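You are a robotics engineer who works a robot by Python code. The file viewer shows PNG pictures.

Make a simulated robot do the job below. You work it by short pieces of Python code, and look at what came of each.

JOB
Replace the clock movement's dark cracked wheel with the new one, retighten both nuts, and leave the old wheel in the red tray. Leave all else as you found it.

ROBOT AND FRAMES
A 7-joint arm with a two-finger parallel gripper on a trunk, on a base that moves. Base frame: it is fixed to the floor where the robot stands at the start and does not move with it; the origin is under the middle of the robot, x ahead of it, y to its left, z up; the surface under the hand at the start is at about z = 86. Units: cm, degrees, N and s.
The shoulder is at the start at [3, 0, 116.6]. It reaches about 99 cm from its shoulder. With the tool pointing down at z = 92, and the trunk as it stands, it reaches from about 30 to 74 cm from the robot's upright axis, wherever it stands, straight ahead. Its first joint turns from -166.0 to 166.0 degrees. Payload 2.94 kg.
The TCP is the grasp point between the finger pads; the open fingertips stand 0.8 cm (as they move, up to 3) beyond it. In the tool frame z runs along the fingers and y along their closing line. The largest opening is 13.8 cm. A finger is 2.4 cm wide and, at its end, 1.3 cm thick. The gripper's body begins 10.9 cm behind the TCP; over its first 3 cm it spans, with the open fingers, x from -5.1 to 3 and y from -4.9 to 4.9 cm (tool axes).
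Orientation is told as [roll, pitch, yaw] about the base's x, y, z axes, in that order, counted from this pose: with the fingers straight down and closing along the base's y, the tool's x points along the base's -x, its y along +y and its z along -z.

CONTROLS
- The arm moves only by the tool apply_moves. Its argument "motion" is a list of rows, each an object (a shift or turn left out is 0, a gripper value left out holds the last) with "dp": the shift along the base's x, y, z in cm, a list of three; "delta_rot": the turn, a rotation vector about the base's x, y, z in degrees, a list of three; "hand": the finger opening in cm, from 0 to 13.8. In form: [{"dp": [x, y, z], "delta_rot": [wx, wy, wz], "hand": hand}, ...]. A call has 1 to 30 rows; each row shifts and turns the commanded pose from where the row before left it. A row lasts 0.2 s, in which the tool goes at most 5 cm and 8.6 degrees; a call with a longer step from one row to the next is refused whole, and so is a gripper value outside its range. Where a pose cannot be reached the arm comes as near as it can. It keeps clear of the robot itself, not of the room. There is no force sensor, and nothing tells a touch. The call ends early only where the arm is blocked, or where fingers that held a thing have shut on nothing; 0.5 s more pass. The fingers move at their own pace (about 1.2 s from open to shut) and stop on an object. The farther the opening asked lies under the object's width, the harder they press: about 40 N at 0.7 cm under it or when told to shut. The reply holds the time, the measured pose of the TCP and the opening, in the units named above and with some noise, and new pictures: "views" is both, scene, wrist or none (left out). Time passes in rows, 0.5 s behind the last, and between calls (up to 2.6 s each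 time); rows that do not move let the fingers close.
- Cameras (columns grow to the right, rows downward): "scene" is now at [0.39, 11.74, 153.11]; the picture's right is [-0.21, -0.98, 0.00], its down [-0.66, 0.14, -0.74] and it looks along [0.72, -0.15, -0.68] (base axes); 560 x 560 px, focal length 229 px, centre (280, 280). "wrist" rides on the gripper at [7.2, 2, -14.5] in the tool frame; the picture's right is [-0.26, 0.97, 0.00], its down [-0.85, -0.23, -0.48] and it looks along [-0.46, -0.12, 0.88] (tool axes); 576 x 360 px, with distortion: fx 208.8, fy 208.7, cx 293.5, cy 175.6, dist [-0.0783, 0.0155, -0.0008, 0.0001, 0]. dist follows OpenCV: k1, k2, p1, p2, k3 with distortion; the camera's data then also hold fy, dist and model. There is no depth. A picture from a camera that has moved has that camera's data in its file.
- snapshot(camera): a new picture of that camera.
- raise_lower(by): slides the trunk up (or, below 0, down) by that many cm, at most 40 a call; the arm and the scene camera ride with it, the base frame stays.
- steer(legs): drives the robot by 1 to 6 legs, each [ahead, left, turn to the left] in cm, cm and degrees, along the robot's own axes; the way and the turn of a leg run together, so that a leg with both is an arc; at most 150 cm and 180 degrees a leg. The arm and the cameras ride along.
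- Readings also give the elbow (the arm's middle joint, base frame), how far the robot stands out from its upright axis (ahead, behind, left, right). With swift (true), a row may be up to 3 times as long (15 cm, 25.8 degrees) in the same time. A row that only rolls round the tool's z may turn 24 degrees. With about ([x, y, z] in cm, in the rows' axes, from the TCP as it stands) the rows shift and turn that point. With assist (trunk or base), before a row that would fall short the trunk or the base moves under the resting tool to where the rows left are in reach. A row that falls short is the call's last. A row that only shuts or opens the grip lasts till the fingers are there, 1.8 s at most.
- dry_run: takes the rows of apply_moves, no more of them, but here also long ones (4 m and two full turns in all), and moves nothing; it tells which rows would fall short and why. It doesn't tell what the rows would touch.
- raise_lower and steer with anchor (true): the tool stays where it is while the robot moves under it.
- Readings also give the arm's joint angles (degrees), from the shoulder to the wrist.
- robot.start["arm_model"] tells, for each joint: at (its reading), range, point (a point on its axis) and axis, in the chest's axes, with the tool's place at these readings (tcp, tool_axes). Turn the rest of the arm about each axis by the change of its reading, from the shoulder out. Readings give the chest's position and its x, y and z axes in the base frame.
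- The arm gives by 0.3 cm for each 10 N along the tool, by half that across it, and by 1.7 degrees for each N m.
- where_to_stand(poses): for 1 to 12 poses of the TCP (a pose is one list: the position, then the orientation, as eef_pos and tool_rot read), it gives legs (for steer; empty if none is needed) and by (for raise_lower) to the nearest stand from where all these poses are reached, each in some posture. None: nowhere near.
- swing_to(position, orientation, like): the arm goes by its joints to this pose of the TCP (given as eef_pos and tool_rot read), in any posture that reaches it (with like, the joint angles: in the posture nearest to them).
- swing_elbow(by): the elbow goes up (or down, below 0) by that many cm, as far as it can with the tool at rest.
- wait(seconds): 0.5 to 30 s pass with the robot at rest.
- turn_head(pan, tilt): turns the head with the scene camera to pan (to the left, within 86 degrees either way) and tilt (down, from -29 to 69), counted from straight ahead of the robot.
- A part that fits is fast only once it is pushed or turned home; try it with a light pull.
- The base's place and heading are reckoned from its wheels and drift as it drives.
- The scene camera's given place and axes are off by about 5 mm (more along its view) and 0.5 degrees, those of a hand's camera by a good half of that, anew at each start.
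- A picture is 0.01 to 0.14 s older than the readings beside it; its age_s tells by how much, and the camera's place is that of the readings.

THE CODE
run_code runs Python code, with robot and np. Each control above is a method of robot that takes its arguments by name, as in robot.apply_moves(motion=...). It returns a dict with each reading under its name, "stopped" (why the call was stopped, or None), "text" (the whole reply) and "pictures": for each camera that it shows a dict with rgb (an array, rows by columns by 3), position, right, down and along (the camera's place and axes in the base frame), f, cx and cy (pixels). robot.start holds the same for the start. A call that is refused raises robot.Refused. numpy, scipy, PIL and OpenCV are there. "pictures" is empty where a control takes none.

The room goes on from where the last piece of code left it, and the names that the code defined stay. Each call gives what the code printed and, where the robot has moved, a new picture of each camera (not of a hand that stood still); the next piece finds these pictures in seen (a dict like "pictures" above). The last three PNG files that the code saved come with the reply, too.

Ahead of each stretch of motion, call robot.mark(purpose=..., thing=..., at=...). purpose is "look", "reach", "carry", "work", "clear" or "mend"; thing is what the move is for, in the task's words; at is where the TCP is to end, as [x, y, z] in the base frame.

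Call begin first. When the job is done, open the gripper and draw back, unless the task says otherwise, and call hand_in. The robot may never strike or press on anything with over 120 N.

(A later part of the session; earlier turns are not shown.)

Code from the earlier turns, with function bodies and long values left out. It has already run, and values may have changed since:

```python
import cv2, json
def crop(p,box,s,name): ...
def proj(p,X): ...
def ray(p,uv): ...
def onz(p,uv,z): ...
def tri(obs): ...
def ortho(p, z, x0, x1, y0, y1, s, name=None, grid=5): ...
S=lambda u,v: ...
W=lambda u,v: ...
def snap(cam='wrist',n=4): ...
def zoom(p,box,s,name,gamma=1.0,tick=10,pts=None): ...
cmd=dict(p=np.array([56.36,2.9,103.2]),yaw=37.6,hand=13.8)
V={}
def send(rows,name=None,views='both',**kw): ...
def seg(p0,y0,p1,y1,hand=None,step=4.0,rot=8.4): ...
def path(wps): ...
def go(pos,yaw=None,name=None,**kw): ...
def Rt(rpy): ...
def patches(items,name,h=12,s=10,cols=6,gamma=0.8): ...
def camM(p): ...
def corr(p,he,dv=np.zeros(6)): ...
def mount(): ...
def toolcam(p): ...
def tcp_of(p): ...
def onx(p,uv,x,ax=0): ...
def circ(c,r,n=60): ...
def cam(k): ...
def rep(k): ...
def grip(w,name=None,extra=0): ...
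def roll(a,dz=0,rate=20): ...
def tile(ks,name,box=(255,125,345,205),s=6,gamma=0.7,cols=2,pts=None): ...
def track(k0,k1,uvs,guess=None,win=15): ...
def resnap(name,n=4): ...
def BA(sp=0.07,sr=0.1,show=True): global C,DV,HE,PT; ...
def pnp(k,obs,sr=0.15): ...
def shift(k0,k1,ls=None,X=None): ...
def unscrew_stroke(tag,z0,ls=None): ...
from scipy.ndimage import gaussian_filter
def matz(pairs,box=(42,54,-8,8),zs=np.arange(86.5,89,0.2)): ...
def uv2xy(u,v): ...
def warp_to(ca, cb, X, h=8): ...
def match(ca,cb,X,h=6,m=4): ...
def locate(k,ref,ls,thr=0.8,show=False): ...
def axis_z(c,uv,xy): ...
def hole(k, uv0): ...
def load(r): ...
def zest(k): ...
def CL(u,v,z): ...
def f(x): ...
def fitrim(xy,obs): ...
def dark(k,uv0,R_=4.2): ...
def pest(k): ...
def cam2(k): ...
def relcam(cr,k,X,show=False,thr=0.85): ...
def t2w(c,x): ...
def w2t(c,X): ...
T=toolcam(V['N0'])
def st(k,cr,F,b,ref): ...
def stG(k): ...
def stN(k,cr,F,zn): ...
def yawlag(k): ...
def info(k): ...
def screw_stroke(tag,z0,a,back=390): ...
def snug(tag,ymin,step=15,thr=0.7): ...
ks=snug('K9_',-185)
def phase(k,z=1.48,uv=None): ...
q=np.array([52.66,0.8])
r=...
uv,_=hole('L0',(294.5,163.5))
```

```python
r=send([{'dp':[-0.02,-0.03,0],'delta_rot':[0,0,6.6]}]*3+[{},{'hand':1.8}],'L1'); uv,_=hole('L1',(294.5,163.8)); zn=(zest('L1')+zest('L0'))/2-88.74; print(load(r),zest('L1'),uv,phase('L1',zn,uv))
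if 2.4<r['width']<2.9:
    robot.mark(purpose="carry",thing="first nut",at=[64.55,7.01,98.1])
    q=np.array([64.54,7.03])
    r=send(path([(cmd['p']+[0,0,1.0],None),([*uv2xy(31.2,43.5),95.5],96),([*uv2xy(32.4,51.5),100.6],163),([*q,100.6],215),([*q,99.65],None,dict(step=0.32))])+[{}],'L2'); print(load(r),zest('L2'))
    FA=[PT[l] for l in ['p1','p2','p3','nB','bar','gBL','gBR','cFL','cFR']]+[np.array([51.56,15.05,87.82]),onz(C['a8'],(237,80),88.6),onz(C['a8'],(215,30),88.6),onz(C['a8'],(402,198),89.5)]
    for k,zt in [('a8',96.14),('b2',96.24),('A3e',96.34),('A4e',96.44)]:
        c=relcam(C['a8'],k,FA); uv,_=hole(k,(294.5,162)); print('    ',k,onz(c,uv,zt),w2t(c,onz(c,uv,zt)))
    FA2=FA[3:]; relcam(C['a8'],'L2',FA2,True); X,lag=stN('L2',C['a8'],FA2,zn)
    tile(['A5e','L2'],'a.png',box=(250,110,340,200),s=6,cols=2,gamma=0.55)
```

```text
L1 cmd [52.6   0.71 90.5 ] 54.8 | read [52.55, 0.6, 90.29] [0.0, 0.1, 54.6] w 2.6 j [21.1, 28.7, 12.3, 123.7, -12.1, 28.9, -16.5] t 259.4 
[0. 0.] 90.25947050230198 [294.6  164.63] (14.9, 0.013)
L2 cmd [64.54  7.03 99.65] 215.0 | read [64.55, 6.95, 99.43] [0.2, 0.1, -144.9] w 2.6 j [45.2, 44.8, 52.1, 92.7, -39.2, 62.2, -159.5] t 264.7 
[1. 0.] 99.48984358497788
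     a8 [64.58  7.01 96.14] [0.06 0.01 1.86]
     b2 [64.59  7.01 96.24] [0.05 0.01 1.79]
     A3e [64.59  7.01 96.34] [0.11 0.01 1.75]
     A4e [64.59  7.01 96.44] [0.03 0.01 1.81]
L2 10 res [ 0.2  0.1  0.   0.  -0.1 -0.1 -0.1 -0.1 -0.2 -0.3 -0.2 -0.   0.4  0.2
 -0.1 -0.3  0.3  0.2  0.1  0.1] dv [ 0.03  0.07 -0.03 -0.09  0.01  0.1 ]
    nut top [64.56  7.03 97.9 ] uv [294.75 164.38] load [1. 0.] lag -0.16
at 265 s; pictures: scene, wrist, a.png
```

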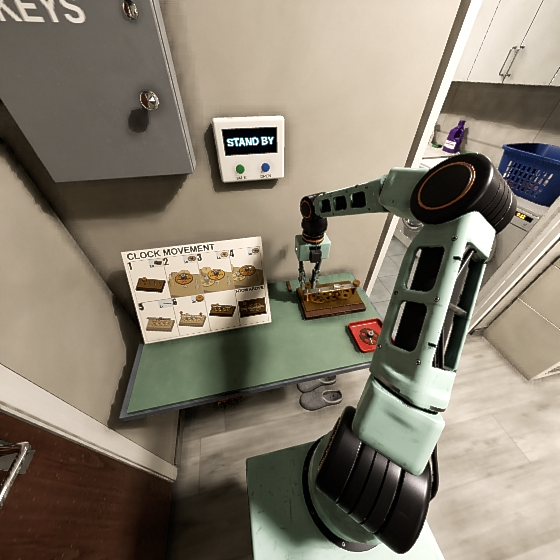

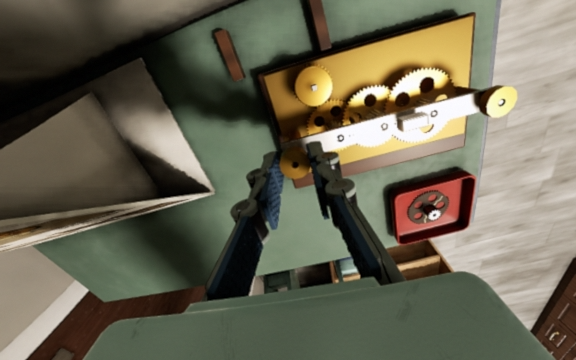

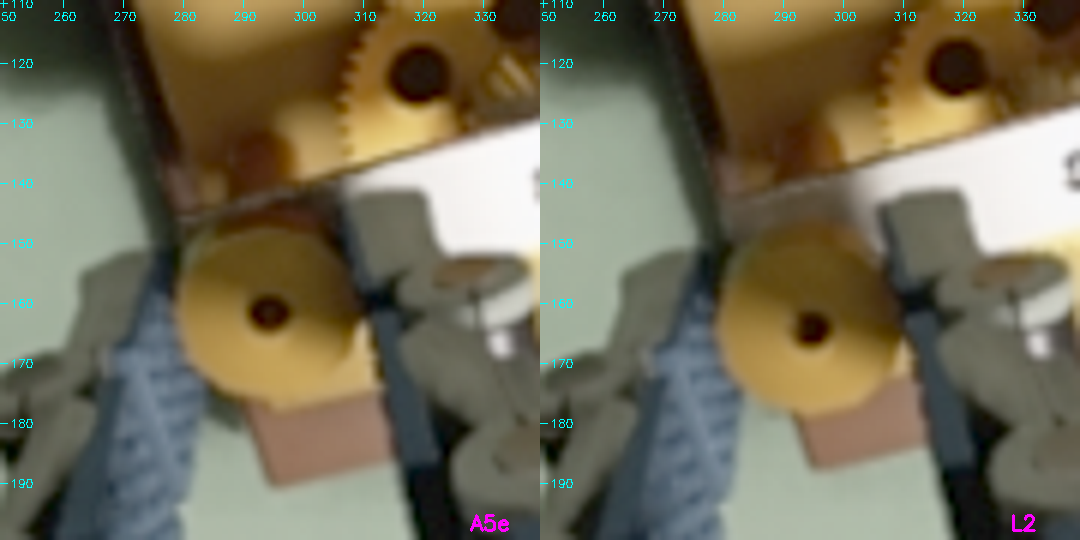

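```python
r=send([{'dp':[0.015,-0.015,-0.2]},{'dp':[0,0,-0.2]}]+[{'dp':[0,0,-0.12]}]*6+[{}],'L3'); X,lag=stN('L3',C['a8'],FA2,zn); ks=['L3']
if X[2]<97.0:
    r=send([{'dp':[0,0,-0.125]}]*5+[{}],'L4'); X,lag=stN('L4',C['a8'],FA2,zn); ks.append('L4')
    if X[2]<96.65:
        robot.mark(purpose="work",thing="first nut",at=[64.55,7.01,97.6])
        r=send([{'delta_rot':[0,0,-8]}]+roll(-32,rate=16)+roll(-160,0,24)+roll(-180,-0.08,24),'L5'); info('L5')
        r=send([{'dp':[0,0,0.22]}]*2+[{}],'L5p'); info('L5p'); shift('L5','L5p'); ks.append('L5p')
tile(ks,'a.png',box=(270,138,320,188),s=9,cols=3,gamma=0.55)
```

```text
L3 cmd [64.56  7.02 98.53] 215.0 | read [64.48, 7.08, 98.36] [0.2, 0.1, -144.9] w 2.6 j [44.8, 45.6, 51.3, 93.3, -39.9, 61.0, -158.9] t 266.7 
    nut top [64.51  7.06 96.77] uv [294.63 164.4 ] load [1. 0.] lag -0.20
L4 cmd [64.56  7.02 97.9 ] 215.0 | read [64.42, 6.91, 97.98] [0.2, 0.2, -145.0] w 2.6 j [44.6, 45.9, 51.0, 93.6, -40.2, 60.5, -158.7] t 267.9 
    nut top [64.54  7.   96.37] uv [294.66 164.22] load [-1. -4.] lag 0.08
L5 cmd [64.56  7.02 97.82] -165.0 | read [64.55, 7.0, 97.81] [0.1, 0.1, -165.0] w 2.6 j [-16.7, 40.6, -38.2, 93.6, 28.9, 55.9, 171.4] t 272.2 
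    load [ 1. -5.] z 97.83 yawlag [ 0.   -0.13] hole [294.63 164.47]
L5p cmd [64.56  7.02 98.26] -165.0 | read [64.55, 7.0, 97.82] [0.1, 0.2, -165.0] w 2.6 j [-19.3, 42.0, -42.4, 93.7, 32.4, 57.1, 168.7] t 272.8 
    load [6. 4.] z 97.87 yawlag [0.   0.13] hole [294.65 164.47]
   tip moved [0.01 0.02 0.04] rot [-0.02  0.21  0.14] rms 0.24
at 273 s; pictures: scene, wrist, a.png
```

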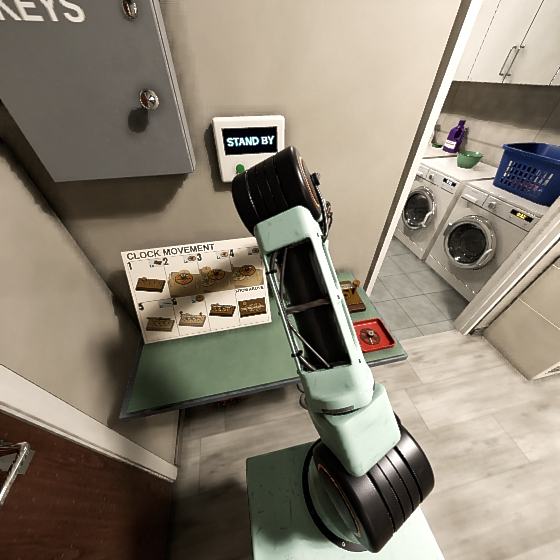

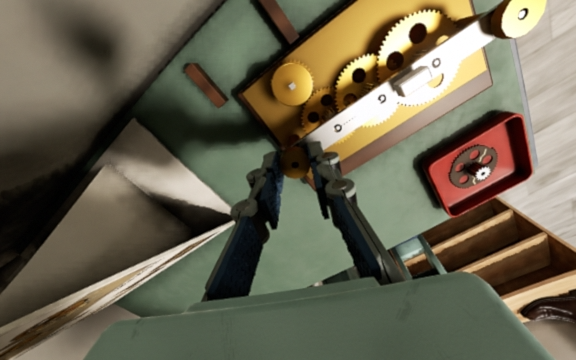

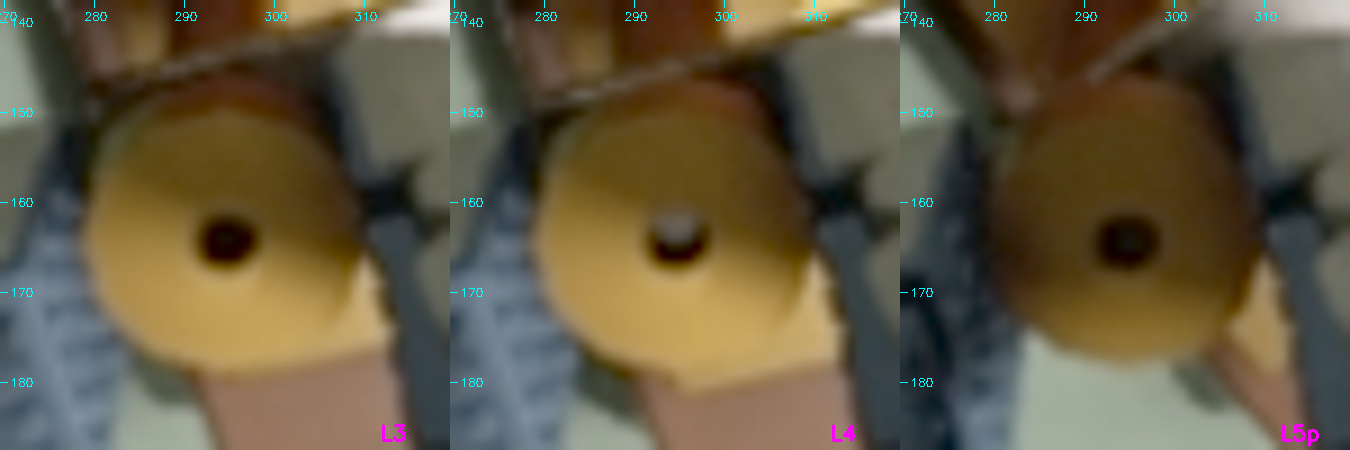

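```python
ks=[]
for tag,z0,a in (('L6',98.0,390),('L7',97.9,390),('L8',97.8,250)):
    ok=screw_stroke(tag,z0,a); ks+=[tag+'e']
    if not ok: break
if ok:
    ks+=snug('L9_',-165); print([(k,phase(k,uv=hole('L8e',(294.5,163.8))[0])) for k in ks])
tile([k for k in ks if k in V][-6:],'a.png',box=(270,138,320,188),s=9,cols=3,gamma=0.6)
```

```text
L6s cmd [64.56  7.02 98.  ] 225.0 | read [64.57, 7.02, 97.84] [0.1, 0.0, -134.8] w 2.6 j [42.5, 44.1, 47.1, 93.6, -36.7, 58.7, -171.2] t 278.3 
    load [2. 1.] z 97.91 yawlag [0.2  0.22] hole [294.7  164.28]
L6e cmd [64.56  7.02 97.9 ] -165.0 | read [64.49, 7.0, 97.83] [0.0, 0.2, -165.3] w 2.6 j [-19.3, 42.1, -42.5, 93.8, 32.6, 56.9, 168.8] t 282.1 
    load [3. 2.] z 97.84 yawlag [-0.3  -0.26] hole [294.6  164.53]
L7s cmd [64.56  7.02 97.9 ] 225.0 | read [64.57, 7.04, 97.72] [0.2, 0.1, -135.1] w 2.6 j [42.9, 44.7, 48.1, 93.5, -37.8, 59.1, -170.2] t 287.9 
    load [0. 0.] z 97.77 yawlag [-0.1  -0.16] hole [294.77 164.92]
L7e cmd [64.56  7.02 97.8 ] -165.0 | read [64.46, 6.93, 97.62] [0.0, 0.1, -165.1] w 2.6 j [-19.3, 42.5, -42.6, 93.7, 33.2, 56.8, 168.3] t 291.8 
    load [1. 1.] z 97.66 yawlag [-0.1  -0.07] hole [294.71 165.07]
L8s cmd [64.56  7.02 97.8 ] 225.0 | read [64.36, 6.98, 97.58] [0.4, 0.2, -135.1] w 2.6 j [43.1, 44.6, 48.3, 93.9, -38.2, 58.9, -169.9] t 297.4 
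    load [0. 0.] z 97.68 yawlag [-0.1   0.08] hole [294.62 164.03]
L8e cmd [64.56  7.02 97.74] -25.0 | read [64.39, 7.05, 97.59] [0.1, 0.2, -25.1] w 2.6 j [3.4, 35.5, -9.6, 93.6, 7.4, 51.6, 47.0] t 300.2 
    load [-1. -2.] z 97.62 yawlag [-0.1  -0.19] hole [294.59 164.08]
L9_0 cmd [64.56  7.02 97.74] -40.0 | read [64.39, 7.06, 97.58] [0.2, 0.3, -40.3] w 2.6 j [0.8, 35.8, -13.1, 93.6, 10.0, 51.8, 60.2] t 301.0 
    load [-2. -3.] z 97.59 yawlag [-0.3  -0.31] hole [294.56 164.11]
L9_1 cmd [64.56  7.02 97.74] -55.0 | read [64.4, 7.06, 97.58] [0.1, 0.2, -55.1] w 2.6 j [-1.7, 36.1, -16.6, 93.7, 12.6, 51.9, 73.1] t 301.7 
    load [ 1. -2.] z 97.62 yawlag [-0.1  -0.19] hole [294.34 163.77]
L9_2 cmd [64.56  7.02 97.74] -70.0 | read [64.4, 7.07, 97.58] [0.1, 0.2, -69.9] w 2.6 j [-4.2, 36.5, -20.1, 93.8, 15.2, 52.3, 86.0] t 302.4 
    load [ 1. -2.] z 97.56 yawlag [0.1  0.03] hole [294.52 163.69]
L9_3 cmd [64.56  7.02 97.74] -85.0 | read [64.4, 7.07, 97.56] [0.2, 0.3, -84.4] w 2.6 j [-6.6, 37.1, -23.5, 93.9, 17.8, 52.5, 98.5] t 303.1 
    load [0. 0.] z 97.59 yawlag [0.6  0.61] hole [294.53 163.61]
L9_4 cmd [64.56  7.02 97.74] -100.0 | read [64.47, 7.07, 97.72] [0.3, 0.2, -99.5] w 2.69 j [-9.1, 37.8, -27.0, 94.0, 20.5, 53.0, 111.7] t 304.0 
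    load [0. 0.] z 97.72 yawlag [0.5  0.52] hole [294.16 163.94]
[('L6e', (16.8, 0.011)), ('L7e', (14.2, 0.006)), ('L8e', (15.1, 0.008)), ('L9_0', (12.5, 0.003)), ('L9_1', (13.4, 0.013)), ('L9_2', (13.1, 0.012)), ('L9_3', (12.2, 0.013)), ('L9_4', (7.9, 0.015))]
at 304 s; pictures: scene, wrist, a.png
```

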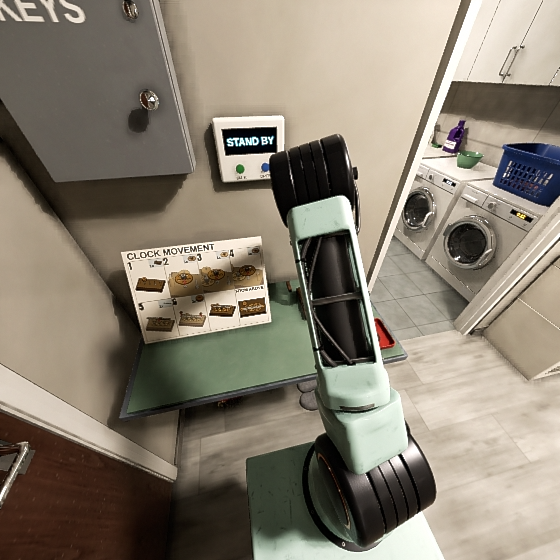

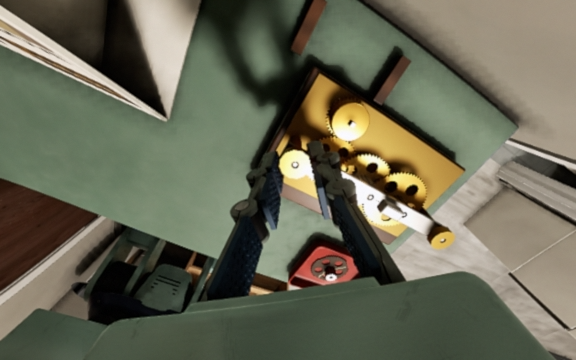

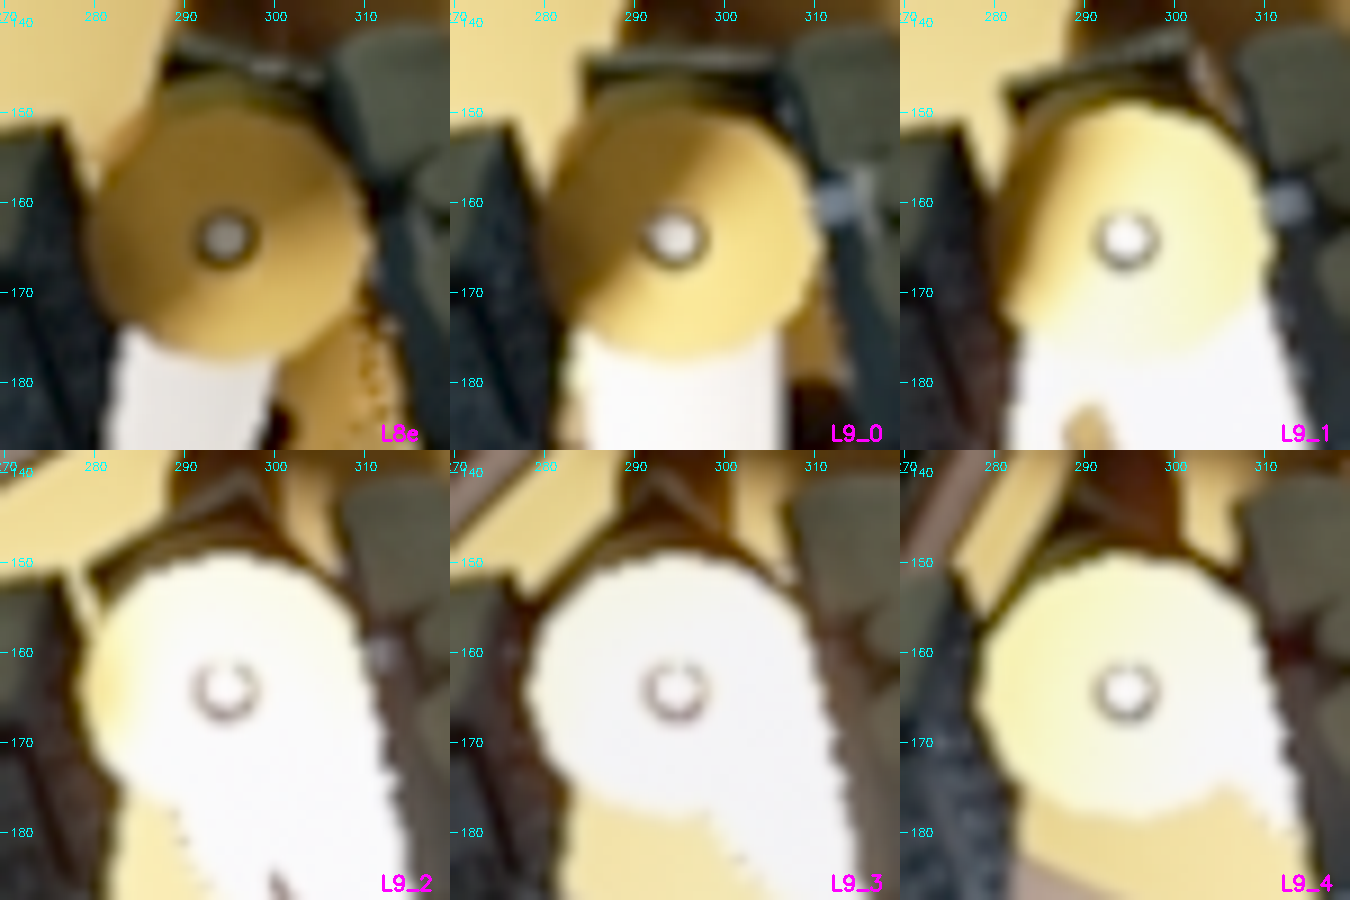

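```python
end=np.r_[uv2xy(31,46),106]
robot.mark(purpose="clear",thing="first nut",at=[*map(float,end)])
r=send([{'hand':4.4}],'Z0')
r=send(path([(np.r_[cmd['p'][:2],100.6],None,dict(step=1.5)),([*uv2xy(32.5,53),104],None,dict(hand=13.8)),(end,None)])+[{}],'Z1')
sf=snap('scene')
zoom(sf,(225,225,415,385),6,'a.png',0.8)
tile(['a2','Z0'],'b.png',box=(250,60,470,290),s=3,cols=2,gamma=1.0)
u,v=proj(cam('Z1'),PT['p2']).astype(int); zoom(V['Z1'],(u-120,max(v-90,0),min(u+90,576),v+130),5,'c.png',0.8)
```

```text
Z0 cmd [64.56  7.02 97.74] -100.0 | read [64.46, 7.08, 97.72] [0.0, 0.2, -99.9] w 4.4 j [-9.2, 37.8, -27.1, 94.0, 20.6, 53.0, 112.2] t 304.7 
Z1 cmd [ 55.4   2.8 106. ] -100.0 | read [55.05, 2.8, 105.9] [0.0, 0.1, -99.9] w 13.8 j [-18.4, 16.4, -32.6, 111.2, 10.9, 55.1, 118.3] t 306.5
at 306 s; pictures: scene, wrist, a.png, b.png, c.png
```

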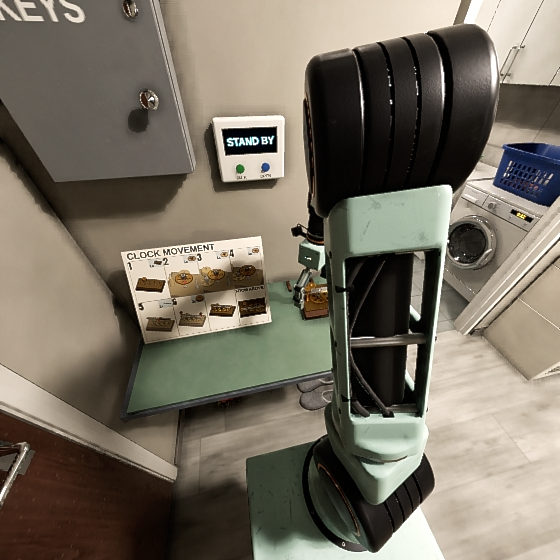

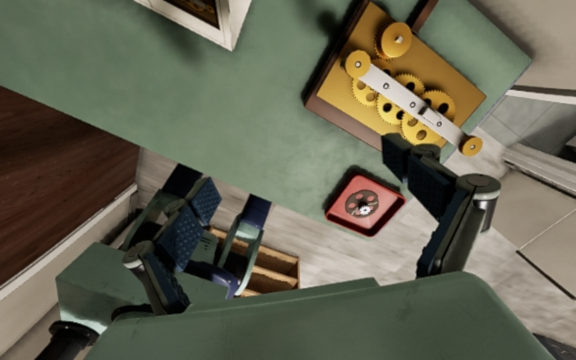

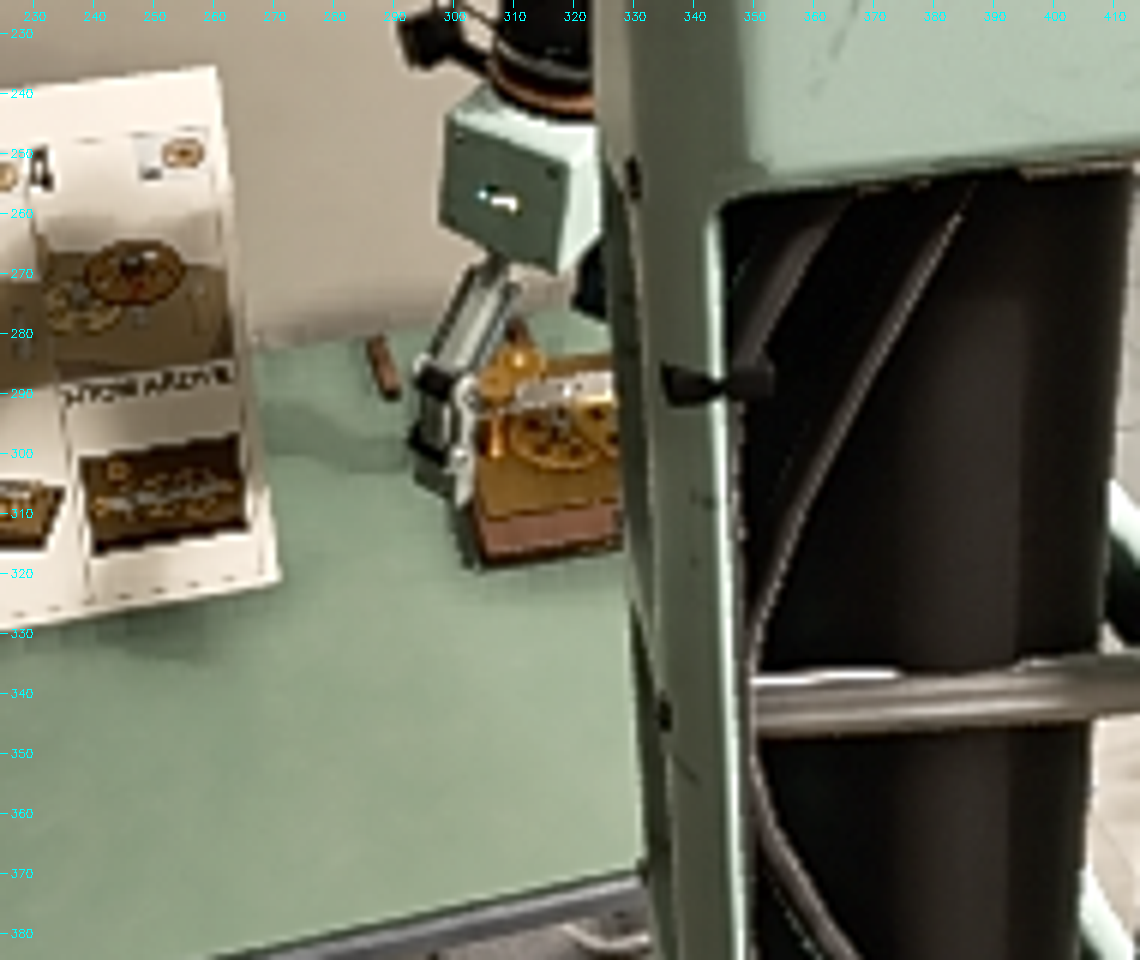

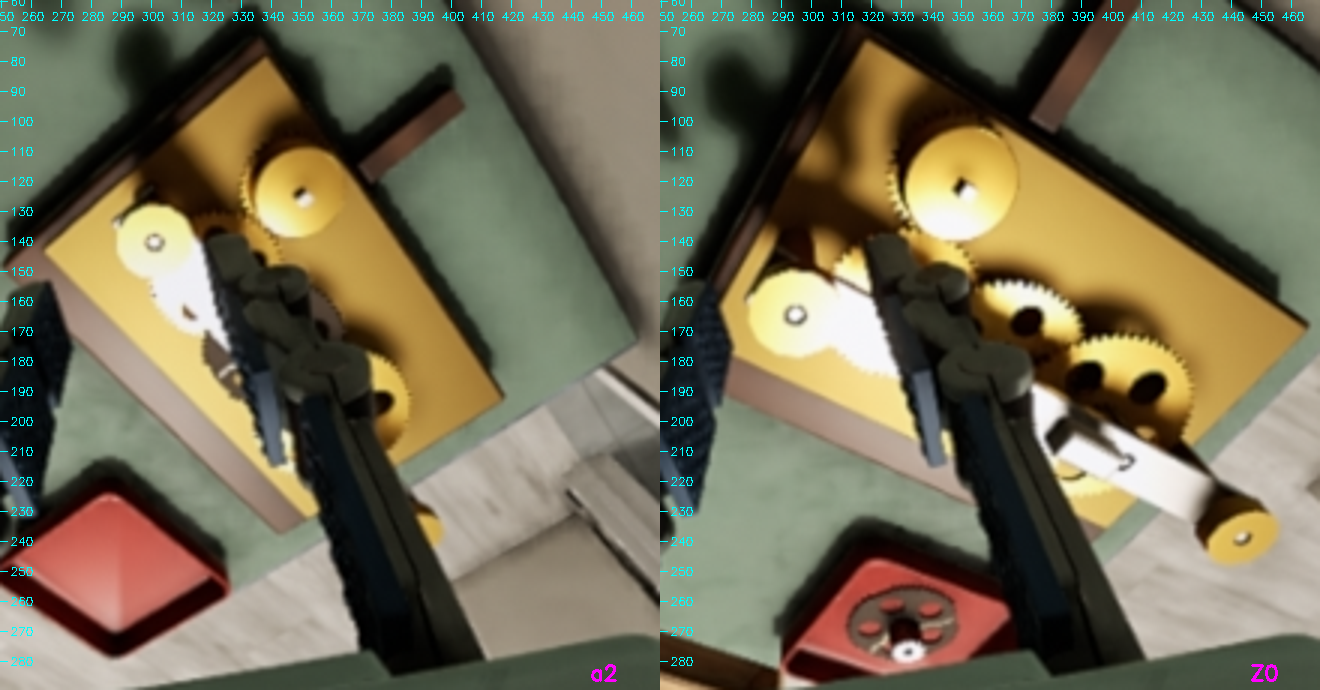

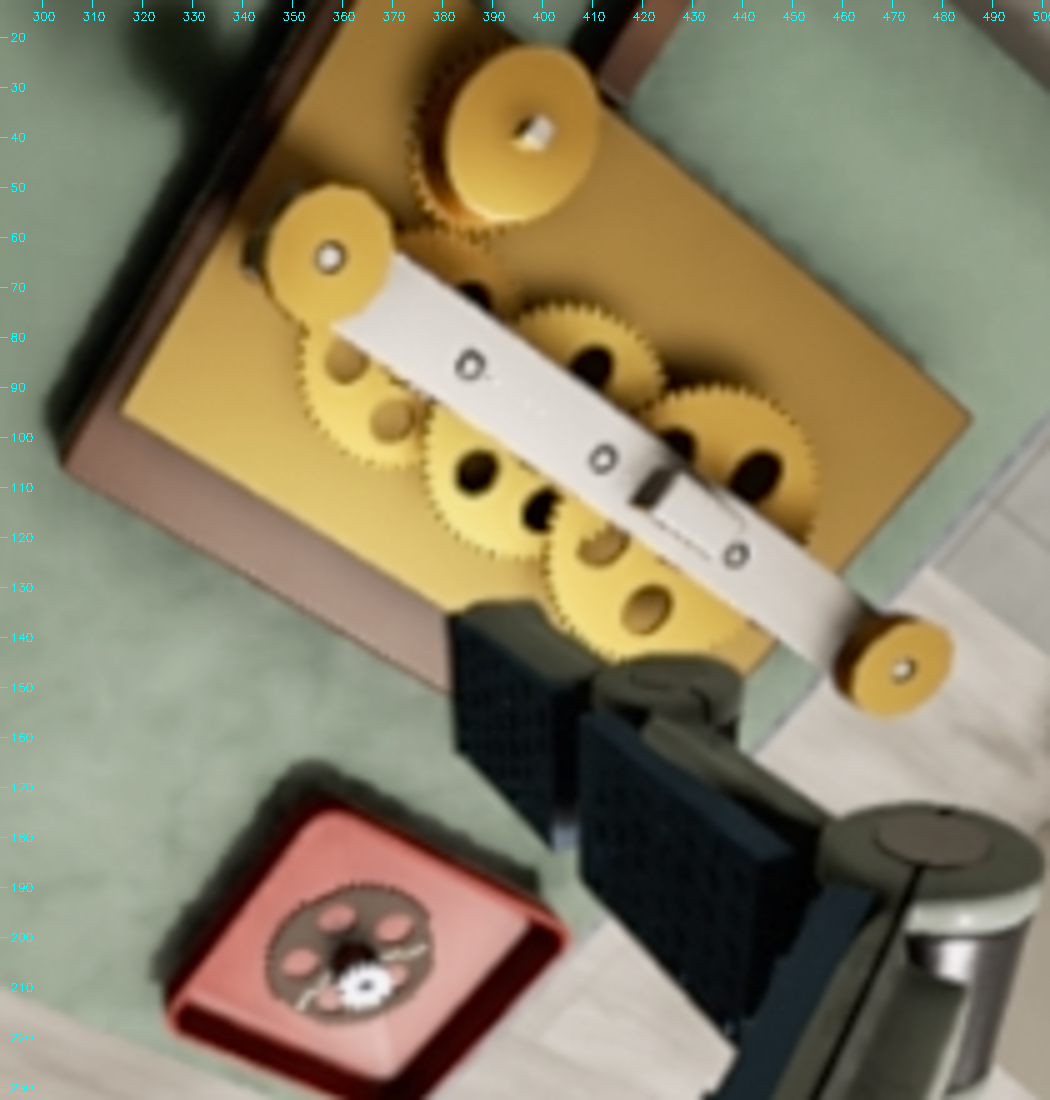

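```python
dv,c,res=pnp('Z1',dict(bar=(399.7,39),gFL=(315.8,95),cFL=(303.8,105.3),gBR=(485.8,96.3))); print(dv,res.tolist())
for l,uv in dict(nA=(357.5,64),nB=(472.3,146.3),p1=(385.7,85.6),p2=(412.2,104.3),p3=(438.8,123.3)).items(): print(l,axis_z(c,uv,PT[l]),'start',PT[l][2])
c=relcam(C['a8'],'L2',[PT[l] for l in ['bar','gBL','gBR','cFL','cFR']]+FA[-4:]); uv,qq=match(C['a8'],c,PT['nB']); print('nB',axis_z(c,uv,PT['nB']))
```

```text
[-0.01  0.13 -0.07  0.04  0.01  0.08] [[-0.0, 0.0], [-0.0, -0.6], [0.1, 0.5], [0.0, -0.3]]
nA (np.float64(96.03357809110811), array([ 0.  , -0.06])) start 96.05401011502522
nB (np.float64(96.01717720683189), array([-0.26,  0.53])) start 96.02186459898311
p1 (np.float64(94.50444291866982), array([-0.08,  0.3 ])) start 94.63323564268647
p2 (np.float64(94.51961545366468), array([-0.11,  0.3 ])) start 94.64917274872991
p3 (np.float64(94.52444687548224), array([-0.26,  0.6 ])) start 94.62636423372322
nB (np.float64(95.98280449901584), array([-0.01,  0.05]))
at 306 s; pictures: none, as the robot has not moved
```

Request:
hand_in()

```text
Handed in.
```

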